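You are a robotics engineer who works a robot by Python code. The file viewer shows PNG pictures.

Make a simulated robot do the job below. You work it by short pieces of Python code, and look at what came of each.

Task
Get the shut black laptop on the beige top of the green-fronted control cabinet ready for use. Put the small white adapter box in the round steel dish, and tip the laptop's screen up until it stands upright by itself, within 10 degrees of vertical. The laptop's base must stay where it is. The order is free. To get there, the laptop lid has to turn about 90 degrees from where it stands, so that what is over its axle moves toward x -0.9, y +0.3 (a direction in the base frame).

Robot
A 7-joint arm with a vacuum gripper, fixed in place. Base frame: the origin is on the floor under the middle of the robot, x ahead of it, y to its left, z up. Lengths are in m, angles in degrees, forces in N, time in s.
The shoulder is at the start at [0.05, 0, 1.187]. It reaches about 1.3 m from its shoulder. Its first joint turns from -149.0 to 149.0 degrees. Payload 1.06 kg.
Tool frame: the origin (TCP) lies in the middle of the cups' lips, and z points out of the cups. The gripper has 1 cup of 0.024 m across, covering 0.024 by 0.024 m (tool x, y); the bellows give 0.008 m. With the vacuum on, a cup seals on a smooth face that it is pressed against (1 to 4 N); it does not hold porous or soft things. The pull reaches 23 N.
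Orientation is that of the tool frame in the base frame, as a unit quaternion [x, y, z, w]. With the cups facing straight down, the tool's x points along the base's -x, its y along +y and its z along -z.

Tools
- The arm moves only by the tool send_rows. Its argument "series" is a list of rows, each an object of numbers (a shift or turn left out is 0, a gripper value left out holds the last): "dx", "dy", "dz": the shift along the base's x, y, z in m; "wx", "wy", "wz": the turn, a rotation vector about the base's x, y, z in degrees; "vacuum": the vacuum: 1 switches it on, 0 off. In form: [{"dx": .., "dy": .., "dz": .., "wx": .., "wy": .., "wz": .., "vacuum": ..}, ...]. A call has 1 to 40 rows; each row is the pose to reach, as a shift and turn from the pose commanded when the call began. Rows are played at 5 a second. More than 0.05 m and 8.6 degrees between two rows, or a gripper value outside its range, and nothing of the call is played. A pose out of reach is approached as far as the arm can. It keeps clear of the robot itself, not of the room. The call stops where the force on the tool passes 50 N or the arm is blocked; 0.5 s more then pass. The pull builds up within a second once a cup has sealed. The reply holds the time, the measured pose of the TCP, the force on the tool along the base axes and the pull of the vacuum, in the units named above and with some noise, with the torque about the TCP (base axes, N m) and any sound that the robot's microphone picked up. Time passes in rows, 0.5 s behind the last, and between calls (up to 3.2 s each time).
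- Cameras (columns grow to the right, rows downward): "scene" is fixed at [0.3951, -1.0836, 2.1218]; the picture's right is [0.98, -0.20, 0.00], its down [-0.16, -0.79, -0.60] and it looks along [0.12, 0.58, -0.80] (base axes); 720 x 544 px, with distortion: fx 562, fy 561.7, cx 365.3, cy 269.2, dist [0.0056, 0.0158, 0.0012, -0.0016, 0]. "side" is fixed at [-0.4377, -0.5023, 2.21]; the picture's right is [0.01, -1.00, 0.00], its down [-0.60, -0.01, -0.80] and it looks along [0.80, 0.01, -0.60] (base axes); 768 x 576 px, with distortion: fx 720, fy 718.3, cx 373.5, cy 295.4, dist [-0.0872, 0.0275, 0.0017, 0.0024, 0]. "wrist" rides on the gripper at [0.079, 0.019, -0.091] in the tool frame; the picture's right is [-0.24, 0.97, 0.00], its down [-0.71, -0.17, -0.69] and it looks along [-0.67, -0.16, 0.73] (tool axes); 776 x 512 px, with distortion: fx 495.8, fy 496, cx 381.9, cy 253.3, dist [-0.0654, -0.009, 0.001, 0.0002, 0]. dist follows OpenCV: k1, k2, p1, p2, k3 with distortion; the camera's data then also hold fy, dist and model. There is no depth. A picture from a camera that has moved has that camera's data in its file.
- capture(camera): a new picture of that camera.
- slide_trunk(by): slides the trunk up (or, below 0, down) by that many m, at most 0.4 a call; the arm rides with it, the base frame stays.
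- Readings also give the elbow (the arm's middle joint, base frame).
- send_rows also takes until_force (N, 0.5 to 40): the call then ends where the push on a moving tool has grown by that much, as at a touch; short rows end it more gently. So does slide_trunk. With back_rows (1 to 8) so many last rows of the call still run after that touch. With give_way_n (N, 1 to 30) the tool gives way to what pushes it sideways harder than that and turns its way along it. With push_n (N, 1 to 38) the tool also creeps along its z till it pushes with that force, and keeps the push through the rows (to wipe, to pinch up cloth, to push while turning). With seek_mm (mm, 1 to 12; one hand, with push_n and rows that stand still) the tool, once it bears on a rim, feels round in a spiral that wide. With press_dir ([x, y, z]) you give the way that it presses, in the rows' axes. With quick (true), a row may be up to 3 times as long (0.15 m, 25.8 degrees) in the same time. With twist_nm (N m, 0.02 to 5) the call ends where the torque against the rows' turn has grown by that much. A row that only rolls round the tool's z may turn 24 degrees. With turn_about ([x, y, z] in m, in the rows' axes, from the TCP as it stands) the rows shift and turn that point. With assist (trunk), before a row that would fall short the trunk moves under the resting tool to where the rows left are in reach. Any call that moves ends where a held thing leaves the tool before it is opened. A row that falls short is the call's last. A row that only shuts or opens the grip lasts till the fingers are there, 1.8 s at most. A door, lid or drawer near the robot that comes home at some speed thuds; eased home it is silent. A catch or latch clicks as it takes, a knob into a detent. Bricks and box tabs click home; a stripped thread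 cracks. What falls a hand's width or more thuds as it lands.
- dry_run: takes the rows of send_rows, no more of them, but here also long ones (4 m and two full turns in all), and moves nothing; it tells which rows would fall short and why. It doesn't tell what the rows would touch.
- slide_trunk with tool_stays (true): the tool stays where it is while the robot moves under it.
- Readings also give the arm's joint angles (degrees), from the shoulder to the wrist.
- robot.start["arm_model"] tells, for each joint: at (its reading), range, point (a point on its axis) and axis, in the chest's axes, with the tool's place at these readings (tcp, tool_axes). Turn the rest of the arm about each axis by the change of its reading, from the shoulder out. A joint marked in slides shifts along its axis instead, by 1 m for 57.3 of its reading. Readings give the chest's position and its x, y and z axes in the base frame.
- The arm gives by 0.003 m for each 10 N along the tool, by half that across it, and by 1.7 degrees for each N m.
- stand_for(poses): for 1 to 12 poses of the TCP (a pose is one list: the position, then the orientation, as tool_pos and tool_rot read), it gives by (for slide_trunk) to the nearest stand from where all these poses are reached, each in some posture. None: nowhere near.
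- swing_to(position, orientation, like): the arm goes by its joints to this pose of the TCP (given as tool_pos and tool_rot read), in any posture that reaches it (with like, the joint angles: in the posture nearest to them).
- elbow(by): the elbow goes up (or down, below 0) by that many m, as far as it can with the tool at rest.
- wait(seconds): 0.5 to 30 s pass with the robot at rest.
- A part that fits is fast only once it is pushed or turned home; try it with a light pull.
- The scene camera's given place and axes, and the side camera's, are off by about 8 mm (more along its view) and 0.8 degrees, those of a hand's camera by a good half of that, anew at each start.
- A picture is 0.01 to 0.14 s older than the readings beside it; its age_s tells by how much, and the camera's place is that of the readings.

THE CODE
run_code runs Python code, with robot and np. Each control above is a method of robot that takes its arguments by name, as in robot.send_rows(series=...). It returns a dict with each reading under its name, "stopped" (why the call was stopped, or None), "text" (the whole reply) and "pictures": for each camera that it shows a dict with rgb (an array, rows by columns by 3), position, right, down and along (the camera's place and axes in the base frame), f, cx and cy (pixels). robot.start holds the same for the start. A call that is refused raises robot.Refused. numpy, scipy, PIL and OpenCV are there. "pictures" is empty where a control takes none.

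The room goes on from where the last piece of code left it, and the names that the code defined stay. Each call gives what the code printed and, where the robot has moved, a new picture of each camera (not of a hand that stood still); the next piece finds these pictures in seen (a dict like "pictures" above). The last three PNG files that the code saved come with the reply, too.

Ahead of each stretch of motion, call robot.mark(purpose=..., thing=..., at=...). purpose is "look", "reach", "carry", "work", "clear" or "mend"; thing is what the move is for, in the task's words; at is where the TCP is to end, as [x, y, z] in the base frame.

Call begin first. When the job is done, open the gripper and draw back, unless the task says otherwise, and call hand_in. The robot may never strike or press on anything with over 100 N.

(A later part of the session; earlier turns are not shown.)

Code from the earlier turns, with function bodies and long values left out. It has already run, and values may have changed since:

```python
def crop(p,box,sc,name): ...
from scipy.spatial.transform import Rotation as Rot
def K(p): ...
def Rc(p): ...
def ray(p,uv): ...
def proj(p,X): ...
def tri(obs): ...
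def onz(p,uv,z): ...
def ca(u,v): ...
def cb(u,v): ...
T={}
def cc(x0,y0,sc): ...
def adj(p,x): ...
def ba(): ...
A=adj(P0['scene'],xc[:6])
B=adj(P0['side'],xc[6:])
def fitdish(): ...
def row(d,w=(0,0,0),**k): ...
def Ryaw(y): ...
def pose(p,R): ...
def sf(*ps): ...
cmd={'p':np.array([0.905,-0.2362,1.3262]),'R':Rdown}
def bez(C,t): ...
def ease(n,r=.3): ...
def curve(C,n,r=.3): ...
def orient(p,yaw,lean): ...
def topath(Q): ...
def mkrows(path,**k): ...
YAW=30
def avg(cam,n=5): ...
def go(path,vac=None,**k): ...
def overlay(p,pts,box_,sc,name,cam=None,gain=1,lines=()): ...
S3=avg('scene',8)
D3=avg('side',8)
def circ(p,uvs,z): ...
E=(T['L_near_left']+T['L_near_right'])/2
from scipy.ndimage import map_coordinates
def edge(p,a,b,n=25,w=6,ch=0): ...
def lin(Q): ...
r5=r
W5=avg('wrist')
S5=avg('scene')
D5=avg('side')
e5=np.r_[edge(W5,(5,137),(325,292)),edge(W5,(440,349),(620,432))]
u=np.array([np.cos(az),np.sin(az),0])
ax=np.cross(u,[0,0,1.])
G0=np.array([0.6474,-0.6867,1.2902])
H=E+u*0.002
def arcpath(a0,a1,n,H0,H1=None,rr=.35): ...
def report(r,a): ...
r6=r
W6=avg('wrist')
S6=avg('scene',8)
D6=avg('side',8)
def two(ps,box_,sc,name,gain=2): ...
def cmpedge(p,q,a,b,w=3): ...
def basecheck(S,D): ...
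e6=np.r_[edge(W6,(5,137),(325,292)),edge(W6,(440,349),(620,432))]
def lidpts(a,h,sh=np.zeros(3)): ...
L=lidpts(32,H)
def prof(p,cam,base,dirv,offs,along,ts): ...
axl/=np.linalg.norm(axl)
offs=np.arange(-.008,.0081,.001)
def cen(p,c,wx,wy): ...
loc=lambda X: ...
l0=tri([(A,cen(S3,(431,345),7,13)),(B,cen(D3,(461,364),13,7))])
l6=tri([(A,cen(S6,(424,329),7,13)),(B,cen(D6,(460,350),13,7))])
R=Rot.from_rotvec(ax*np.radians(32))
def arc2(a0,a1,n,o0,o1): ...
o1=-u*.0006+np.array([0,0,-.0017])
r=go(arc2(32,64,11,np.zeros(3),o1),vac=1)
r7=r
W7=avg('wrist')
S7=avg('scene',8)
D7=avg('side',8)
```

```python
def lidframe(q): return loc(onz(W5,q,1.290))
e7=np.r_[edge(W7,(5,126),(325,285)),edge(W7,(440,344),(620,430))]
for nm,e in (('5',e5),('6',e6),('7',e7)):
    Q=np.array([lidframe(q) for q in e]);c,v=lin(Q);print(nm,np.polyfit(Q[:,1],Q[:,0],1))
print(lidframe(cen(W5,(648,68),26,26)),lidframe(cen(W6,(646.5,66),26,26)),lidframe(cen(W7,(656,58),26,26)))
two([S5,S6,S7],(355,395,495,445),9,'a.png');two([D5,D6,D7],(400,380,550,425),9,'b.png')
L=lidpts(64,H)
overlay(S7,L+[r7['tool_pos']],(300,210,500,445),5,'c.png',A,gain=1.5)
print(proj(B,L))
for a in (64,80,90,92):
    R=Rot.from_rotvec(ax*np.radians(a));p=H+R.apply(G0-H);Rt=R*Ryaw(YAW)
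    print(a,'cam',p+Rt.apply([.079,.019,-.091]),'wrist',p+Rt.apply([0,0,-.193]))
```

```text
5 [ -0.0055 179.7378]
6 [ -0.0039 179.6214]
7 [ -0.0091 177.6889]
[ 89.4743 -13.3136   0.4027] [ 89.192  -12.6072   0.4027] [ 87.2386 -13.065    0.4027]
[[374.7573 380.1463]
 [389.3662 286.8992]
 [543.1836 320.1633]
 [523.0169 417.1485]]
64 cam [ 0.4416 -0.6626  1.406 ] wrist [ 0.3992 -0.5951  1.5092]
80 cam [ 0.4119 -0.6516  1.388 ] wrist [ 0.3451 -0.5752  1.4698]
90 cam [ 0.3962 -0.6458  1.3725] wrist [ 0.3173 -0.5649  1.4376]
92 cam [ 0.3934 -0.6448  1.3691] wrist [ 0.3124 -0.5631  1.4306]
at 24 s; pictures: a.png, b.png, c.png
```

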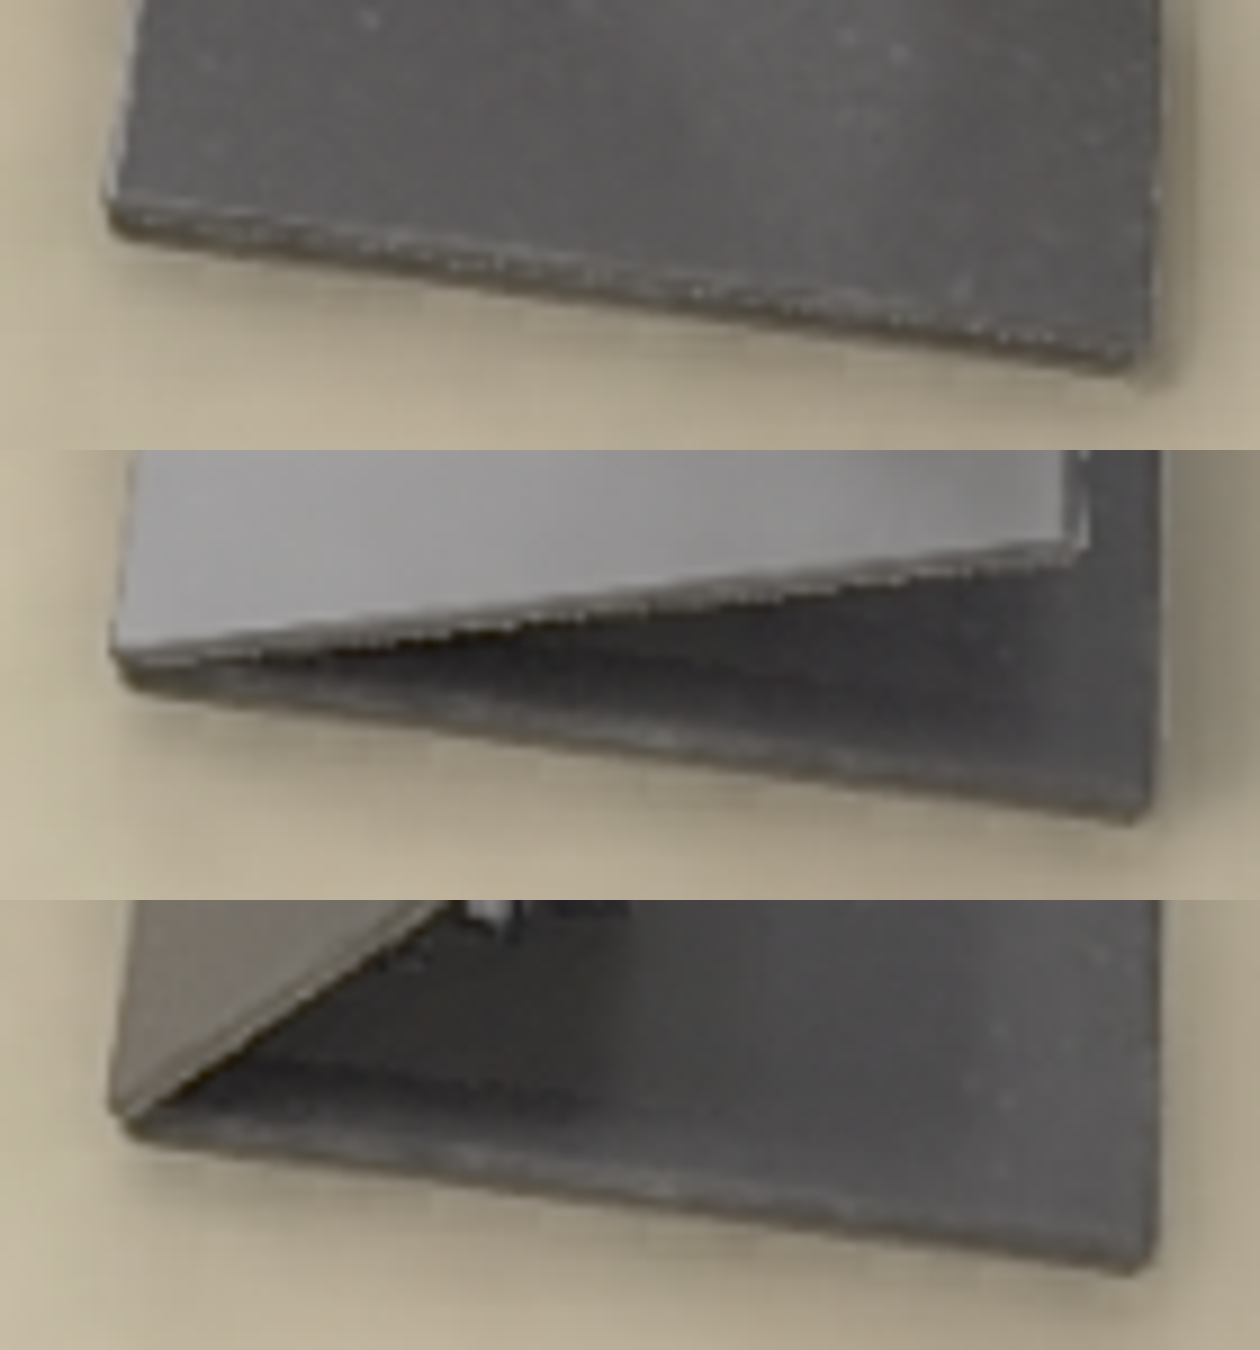

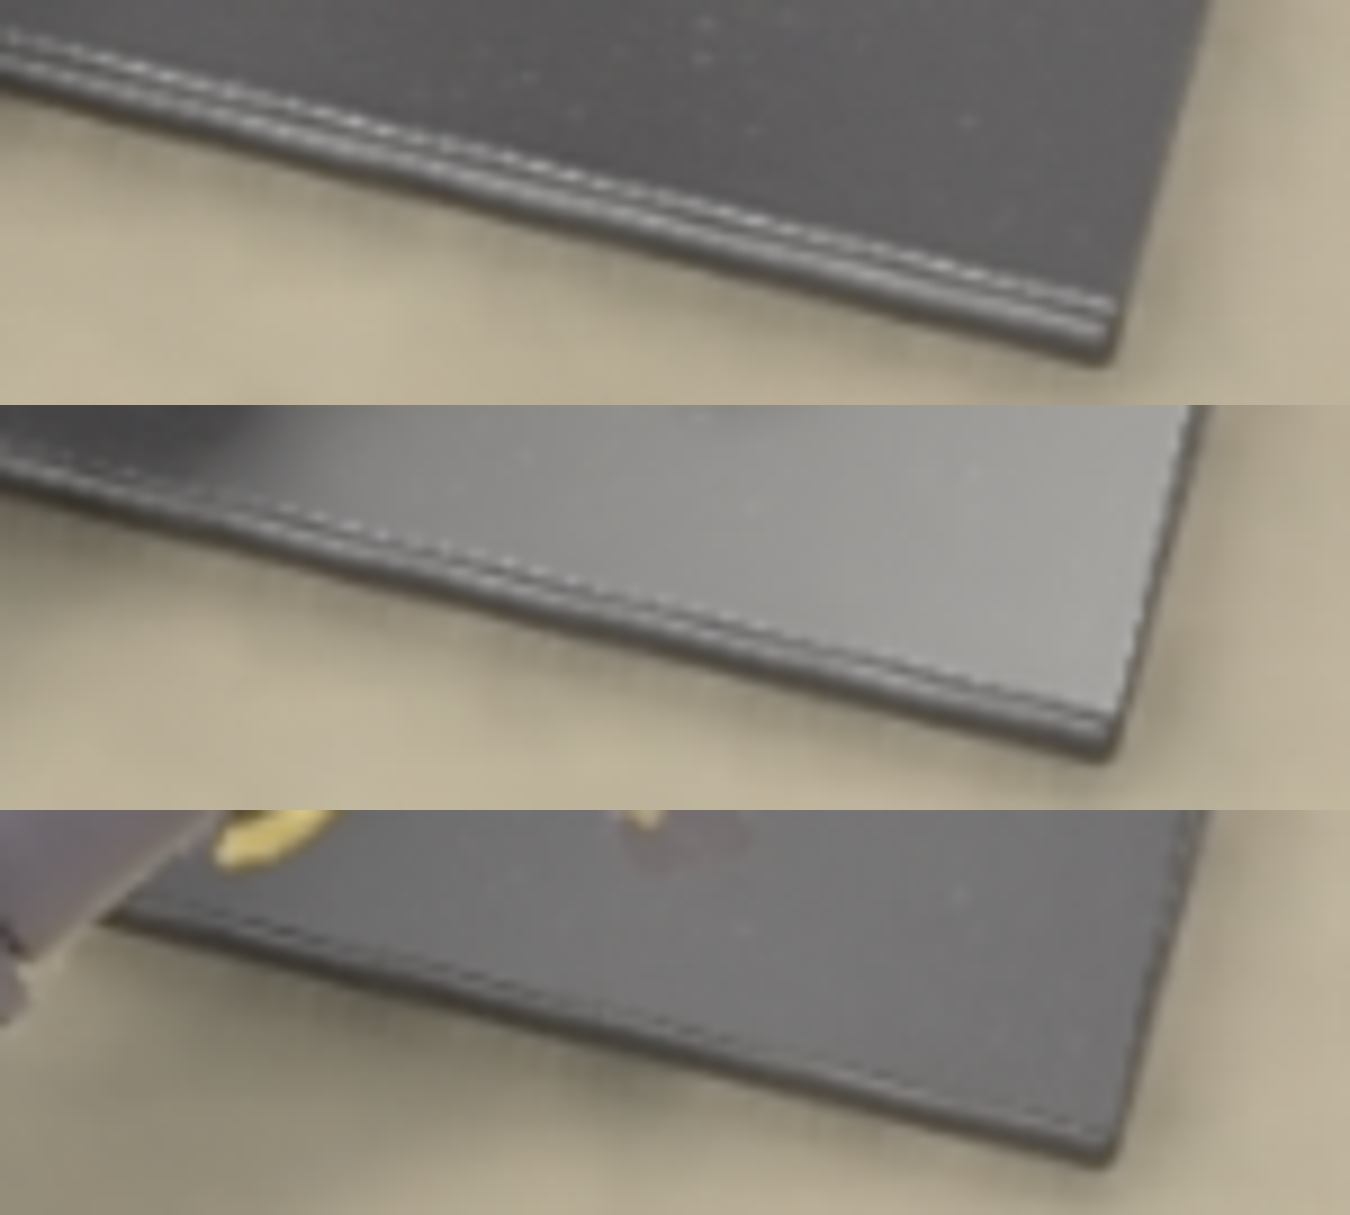

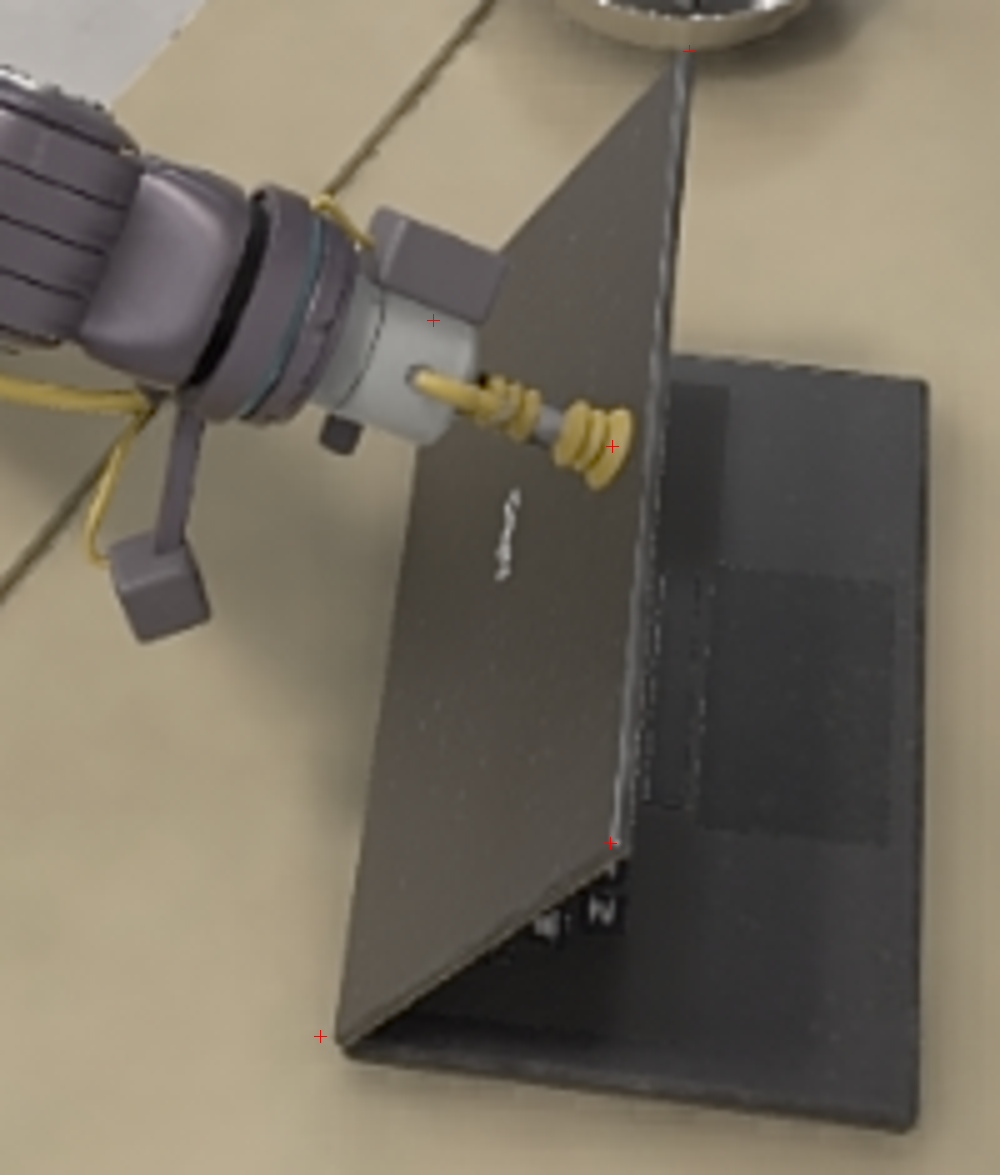

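```python
o2=o1+u*.002+np.array([0,0,-.0025])
n=10;fs=ease(n,.35)
path=[(p+o1+(o2-o1)*min(1,f*.75+.25*min(1,(i+1)/2)),R) for i,((p,R),f) in enumerate(zip(arcpath(64,90,n,H),fs))]
d=robot.dry_run(series=mkrows(path))['text'];print(d)
if d.startswith('every'):
    r=go(path,vac=1);report(r,90)
    r8=r;W8=avg('wrist');S8=avg('scene',8);D8=avg('side',8);basecheck(S8,D8)
    L=lidpts(90,H)
    overlay(S8,L,(300,200,500,445),5,'a.png',A,gain=1.5)
    overlay(D8,L,(355,285,555,435),7,'b.png',B,gain=1.5)
```

```text
every row is in reach
time_s: 26.1
tool_pos: [0.5017, -0.633, 1.4351]
tool_rot: [-0.182, 0.683, -0.408, 0.578]
contact_force: [3.3, -1.2, -2.6]
moment: [0.05, -0.11, 0.04]
pull: 23.2
joint angles: [64.5, 111.6, 5.8, 5.3, 69.4, -48.1, -110.7]
elbow: [0.2809, -0.4793, 1.4]
joints allow a turn about the tool's z of: [280.0, -60.0]
trunk travel left (down, up): [-0.682, 0.028]
chest position: [0.0007, -0.0009, 1.1883]
chest axes: [[1.0, -0.0001, -0.0003], [0.0001, 1.0, 0.0003], [0.0003, -0.0003, 1.0]]
F rad,nrm,ax -2.6000000000000005 -3.5113718770371896 -0.016356685248745825 M 0.040000000000000015 -0.08498244307464844 0.0858951940975986 dev mm 1.6774671100434628 -2.1415692809893474 0.04838047715338437
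tool turn [89.8553  0.2854  0.0826]
scene base right side (rear part) [ 0.0011 -0.0091]
scene base right side (front part) [ 0.0378 -0.3122]
scene base front [0.4005 0.0093]
side base rear R [ 0.2141 -0.8935]
side base rear L [-0.2375  0.9716]
at 26 s; pictures: scene, wrist, side, a.png, b.png
```

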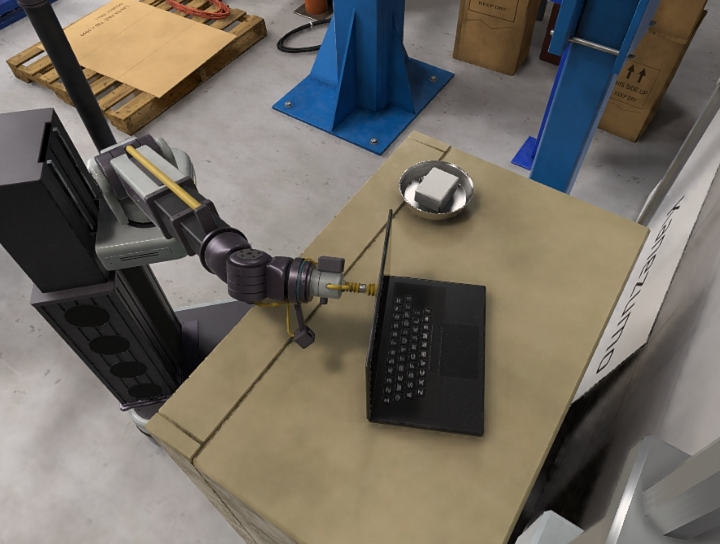

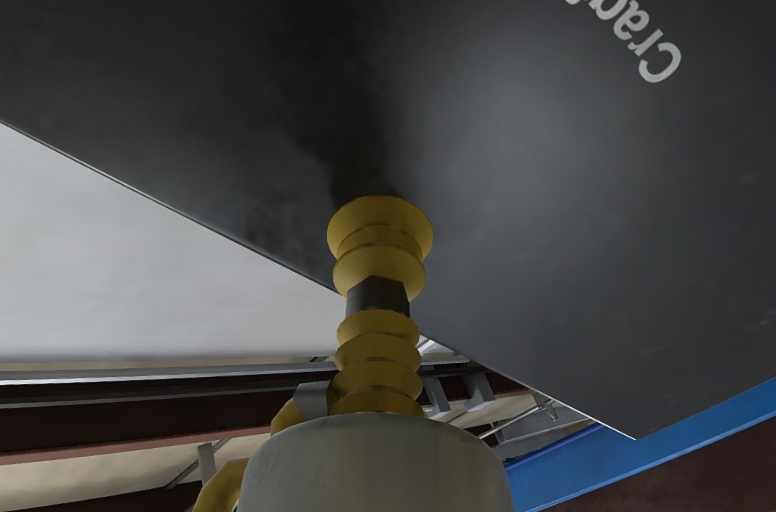

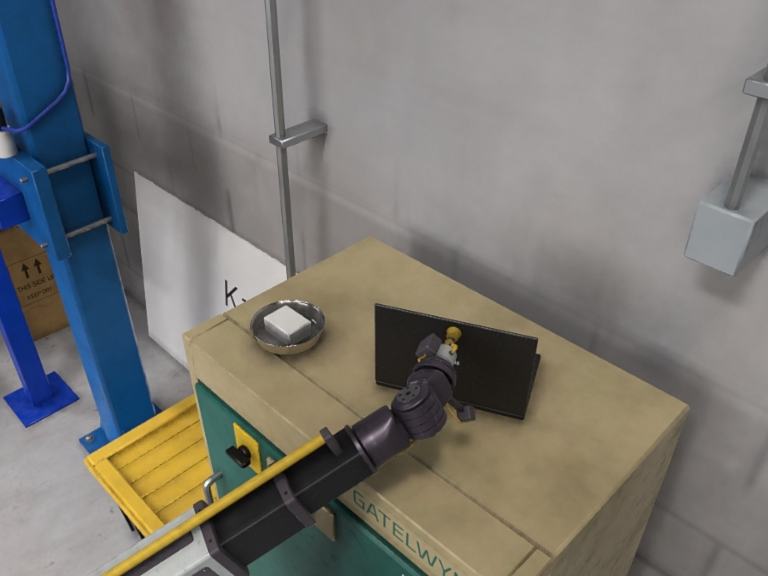

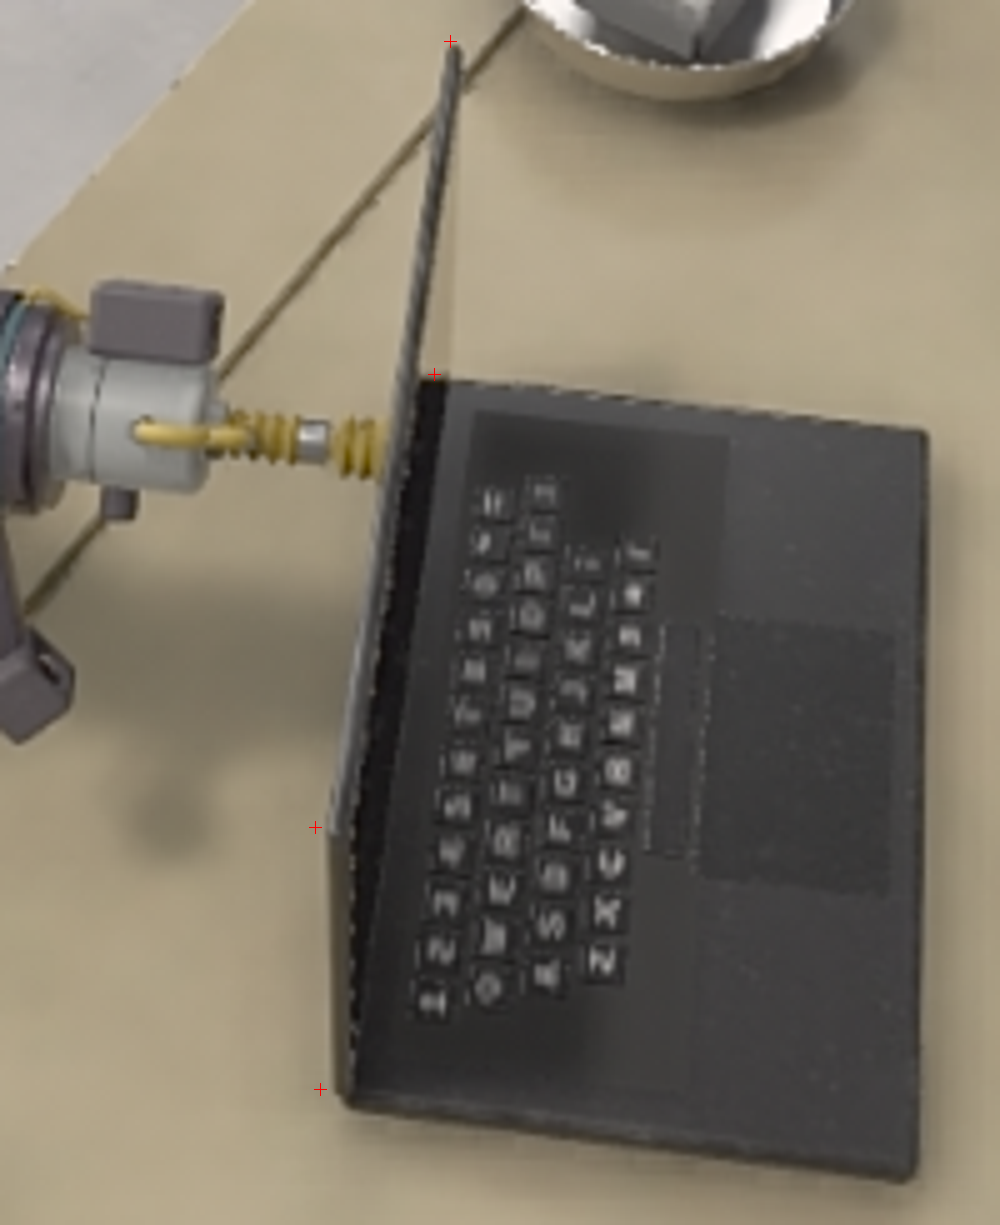

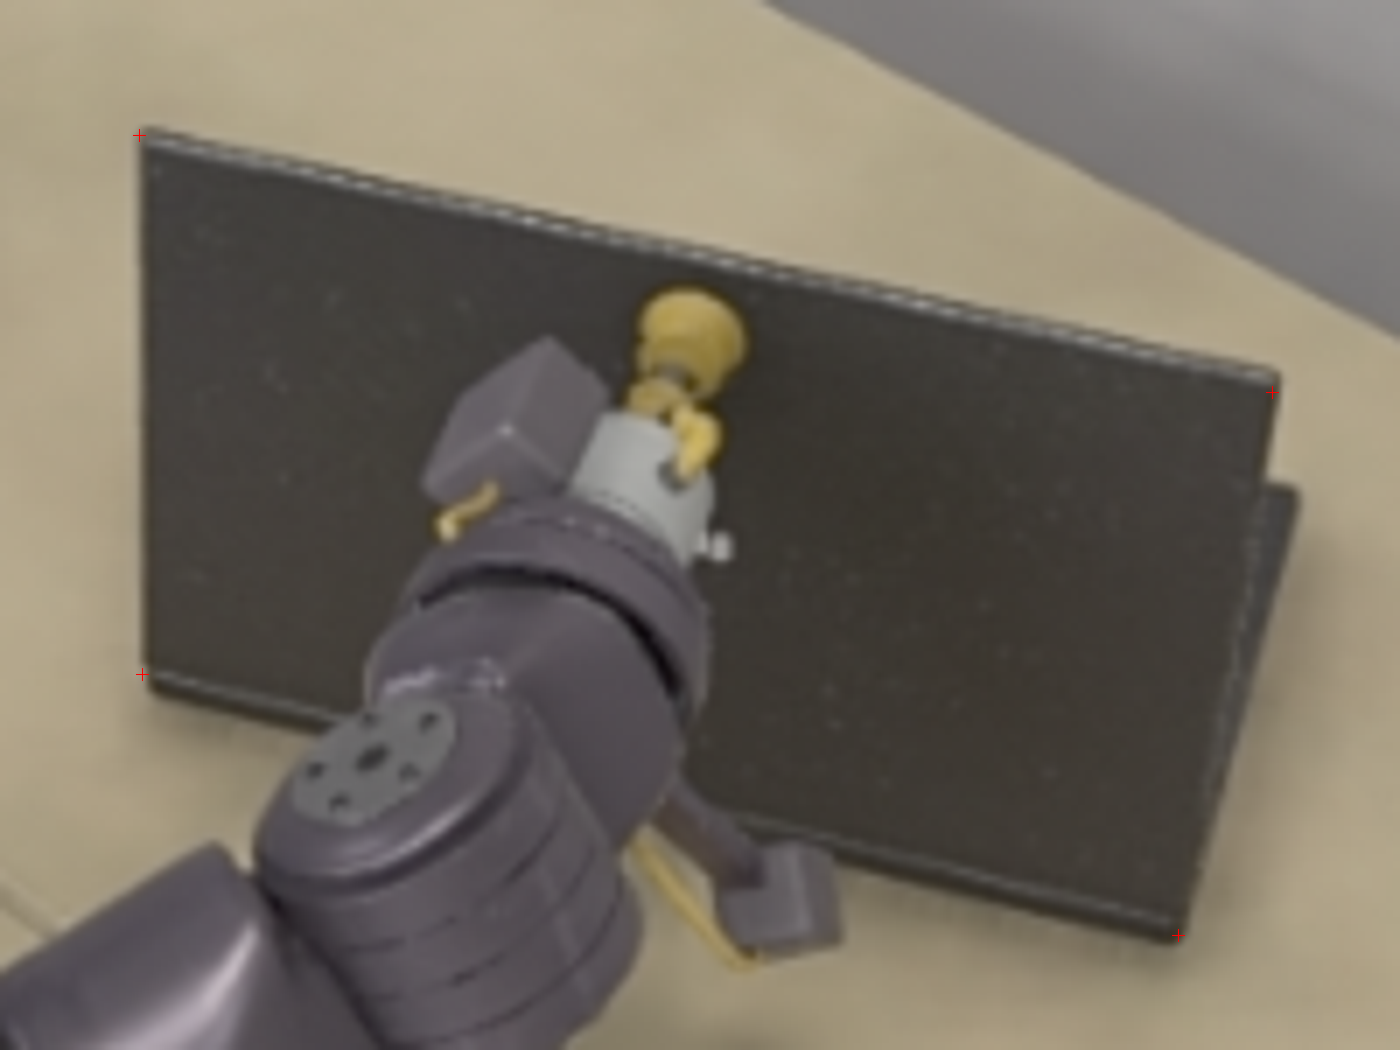

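```python
c0=cmd['p'].copy();end=c0-u*.115+np.array([0,0,.03])
path=[(c0+(end-c0)*f,cmd['R']) for f in ease(8,.45)]
d=robot.dry_run(series=mkrows(path))['text'];print(d)
if d.startswith('every'):
    robot.mark(purpose='clear',thing='laptop lid',at=[float(v) for v in end])
    r=robot.send_rows(series=[row((0,0,0),vacuum=0)]);print(r['text'])
    if r['pull']>1: r=robot.wait(seconds=.5);print(r['text'])
    if r['pull']<1:
        r=go(path,vac=0)
        S9=avg('scene',8);D9=avg('side',8);basecheck(S9,D9)
        overlay(S9,L,(300,150,500,445),4,'a.png',A,gain=1.5)
        overlay(D9,L,(235,285,555,435),5,'b.png',B,gain=1.5)
```

```text
every row is in reach
time_s: 27.1
tool_pos: [0.4995, -0.6317, 1.4334]
tool_rot: [-0.182, 0.683, -0.408, 0.578]
contact_force: [-0.5, 0.3, 0.2]
mean force: [1.01, -0.49, -0.19]
moment: [0.02, 0.0, 0.03]
pull: 0.1
joint angles: [64.5, 111.5, 5.7, 5.3, 69.5, -48.1, -110.9]
elbow: [0.2798, -0.4824, 1.3979]
joints allow a turn about the tool's z of: [280.0, -60.0]
trunk travel left (down, up): [-0.682, 0.028]
chest position: [-0.0001, 0.0002, 1.1873]
chest axes: [[1.0, -0.0001, 0.0], [0.0001, 1.0, 0.0001], [0.0, -0.0001, 1.0]]
time_s: 29.0
tool_pos: [0.3935, -0.59, 1.4648]
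tool_rot: [-0.182, 0.683, -0.408, 0.578]
contact_force: [0.0, -0.6, 0.5]
moment: [-0.01, 0.0, 0.02]
pull: 0.0
joint angles: [72.8, 116.8, 4.1, 3.6, 71.0, -57.0, -107.7]
elbow: [0.1844, -0.4377, 1.4192]
joints allow a turn about the tool's z of: [280.0, -60.0]
trunk travel left (down, up): [-0.682, 0.028]
chest position: [-0.0001, 0.0002, 1.1873]
chest axes: [[1.0, 0.0, 0.0], [0.0, 1.0, 0.0001], [0.0, -0.0001, 1.0]]
scene base right side (rear part) [ 0.0006 -0.0053]
scene base right side (front part) [ 0.0379 -0.3129]
scene base front [0.3988 0.0093]
side base rear R [ 0.1843 -0.7692]
side base rear L [-0.1069  0.4375]
at 29 s; pictures: scene, wrist, side, a.png, b.png
```

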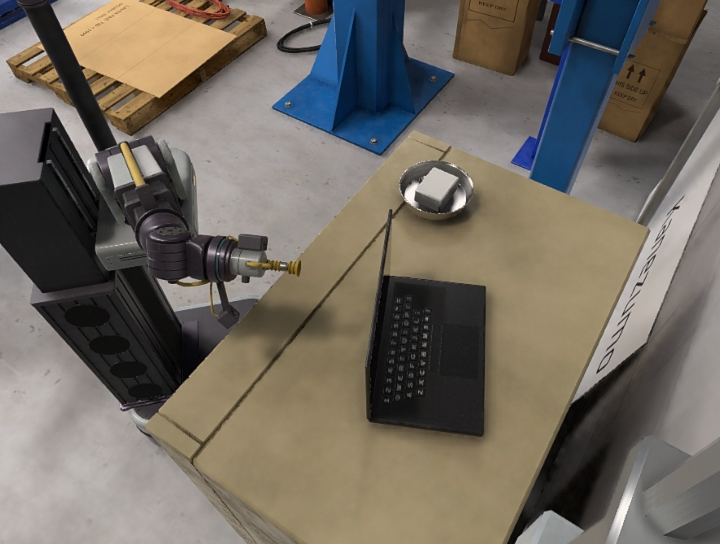

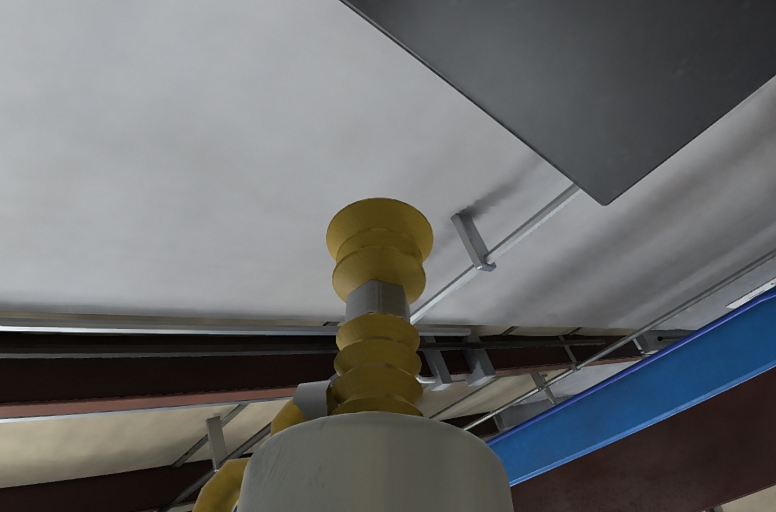

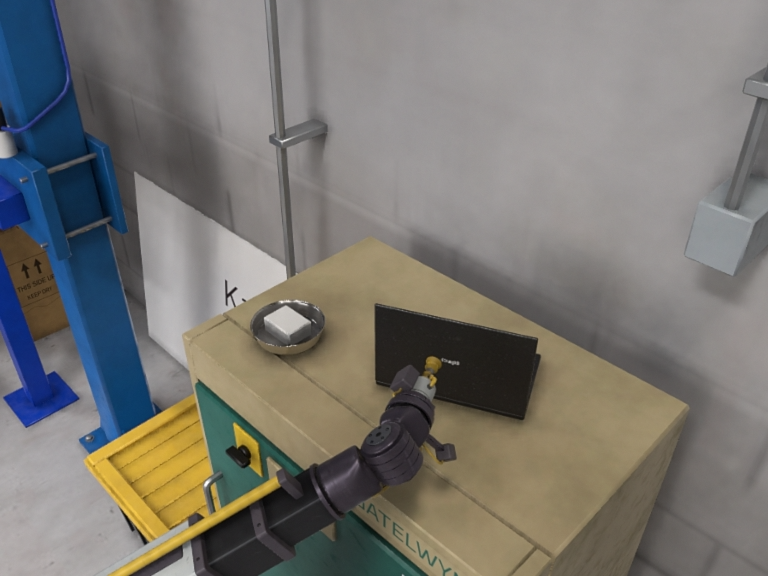

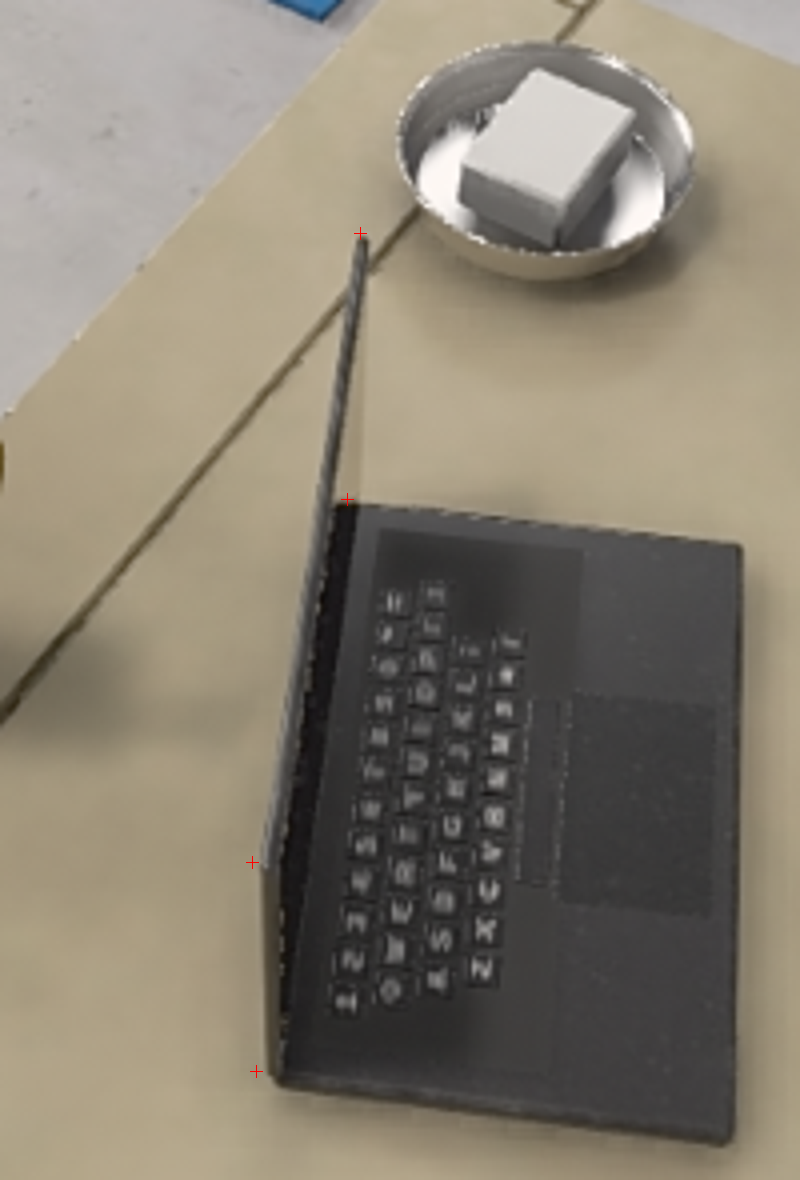

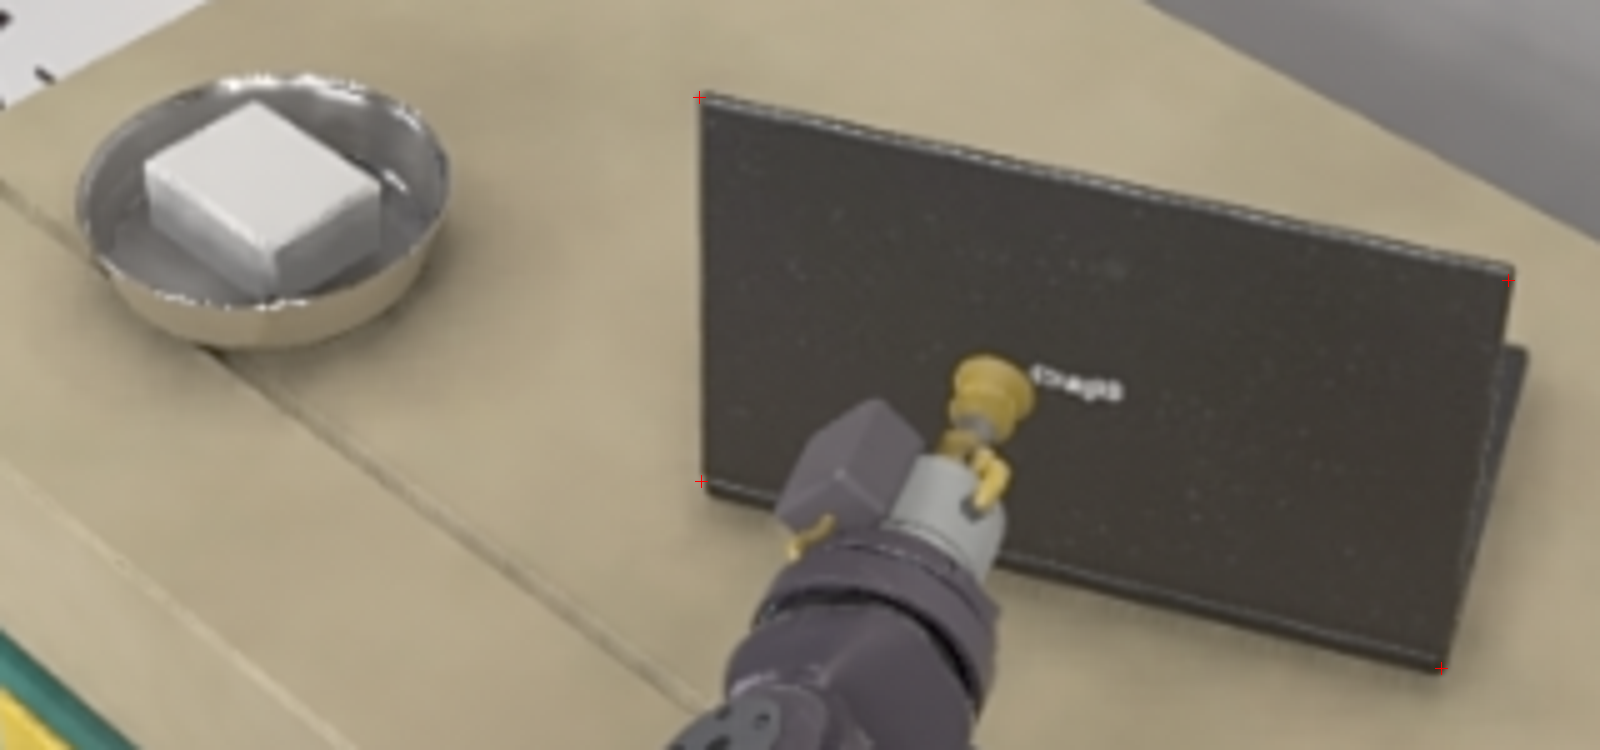

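```python
f1=cc(300,150,4);f2=cc(235,285,5)
top=tri([(A,f1(263,865)),(B,f2(1511,275))]);bot=tri([(A,f1(268,1072)),(B,f2(1442,658))])
d=top[0]-bot[0];print(top,bot,'lid angle',np.degrees(np.arctan2(d[2],d@u)))
print('top edge change since release (px)',cmpedge(D8,D9,(385,305.5),(440,317)))
```

```text
(array([ 0.455, -0.763,  1.46 ]), [1.244472414506561e-05, 1.2444724145088777e-05]) (array([ 0.4553, -0.7626,  1.2833]), [0.00010847031651072722, 0.00010847031651071328]) lid angle 90.07426043989865
top edge change since release (px) [-0.0252  0.1205]
at 29 s; pictures: none, as the robot has not moved
```

Request:
hand_in()

```text
Handed in.
```

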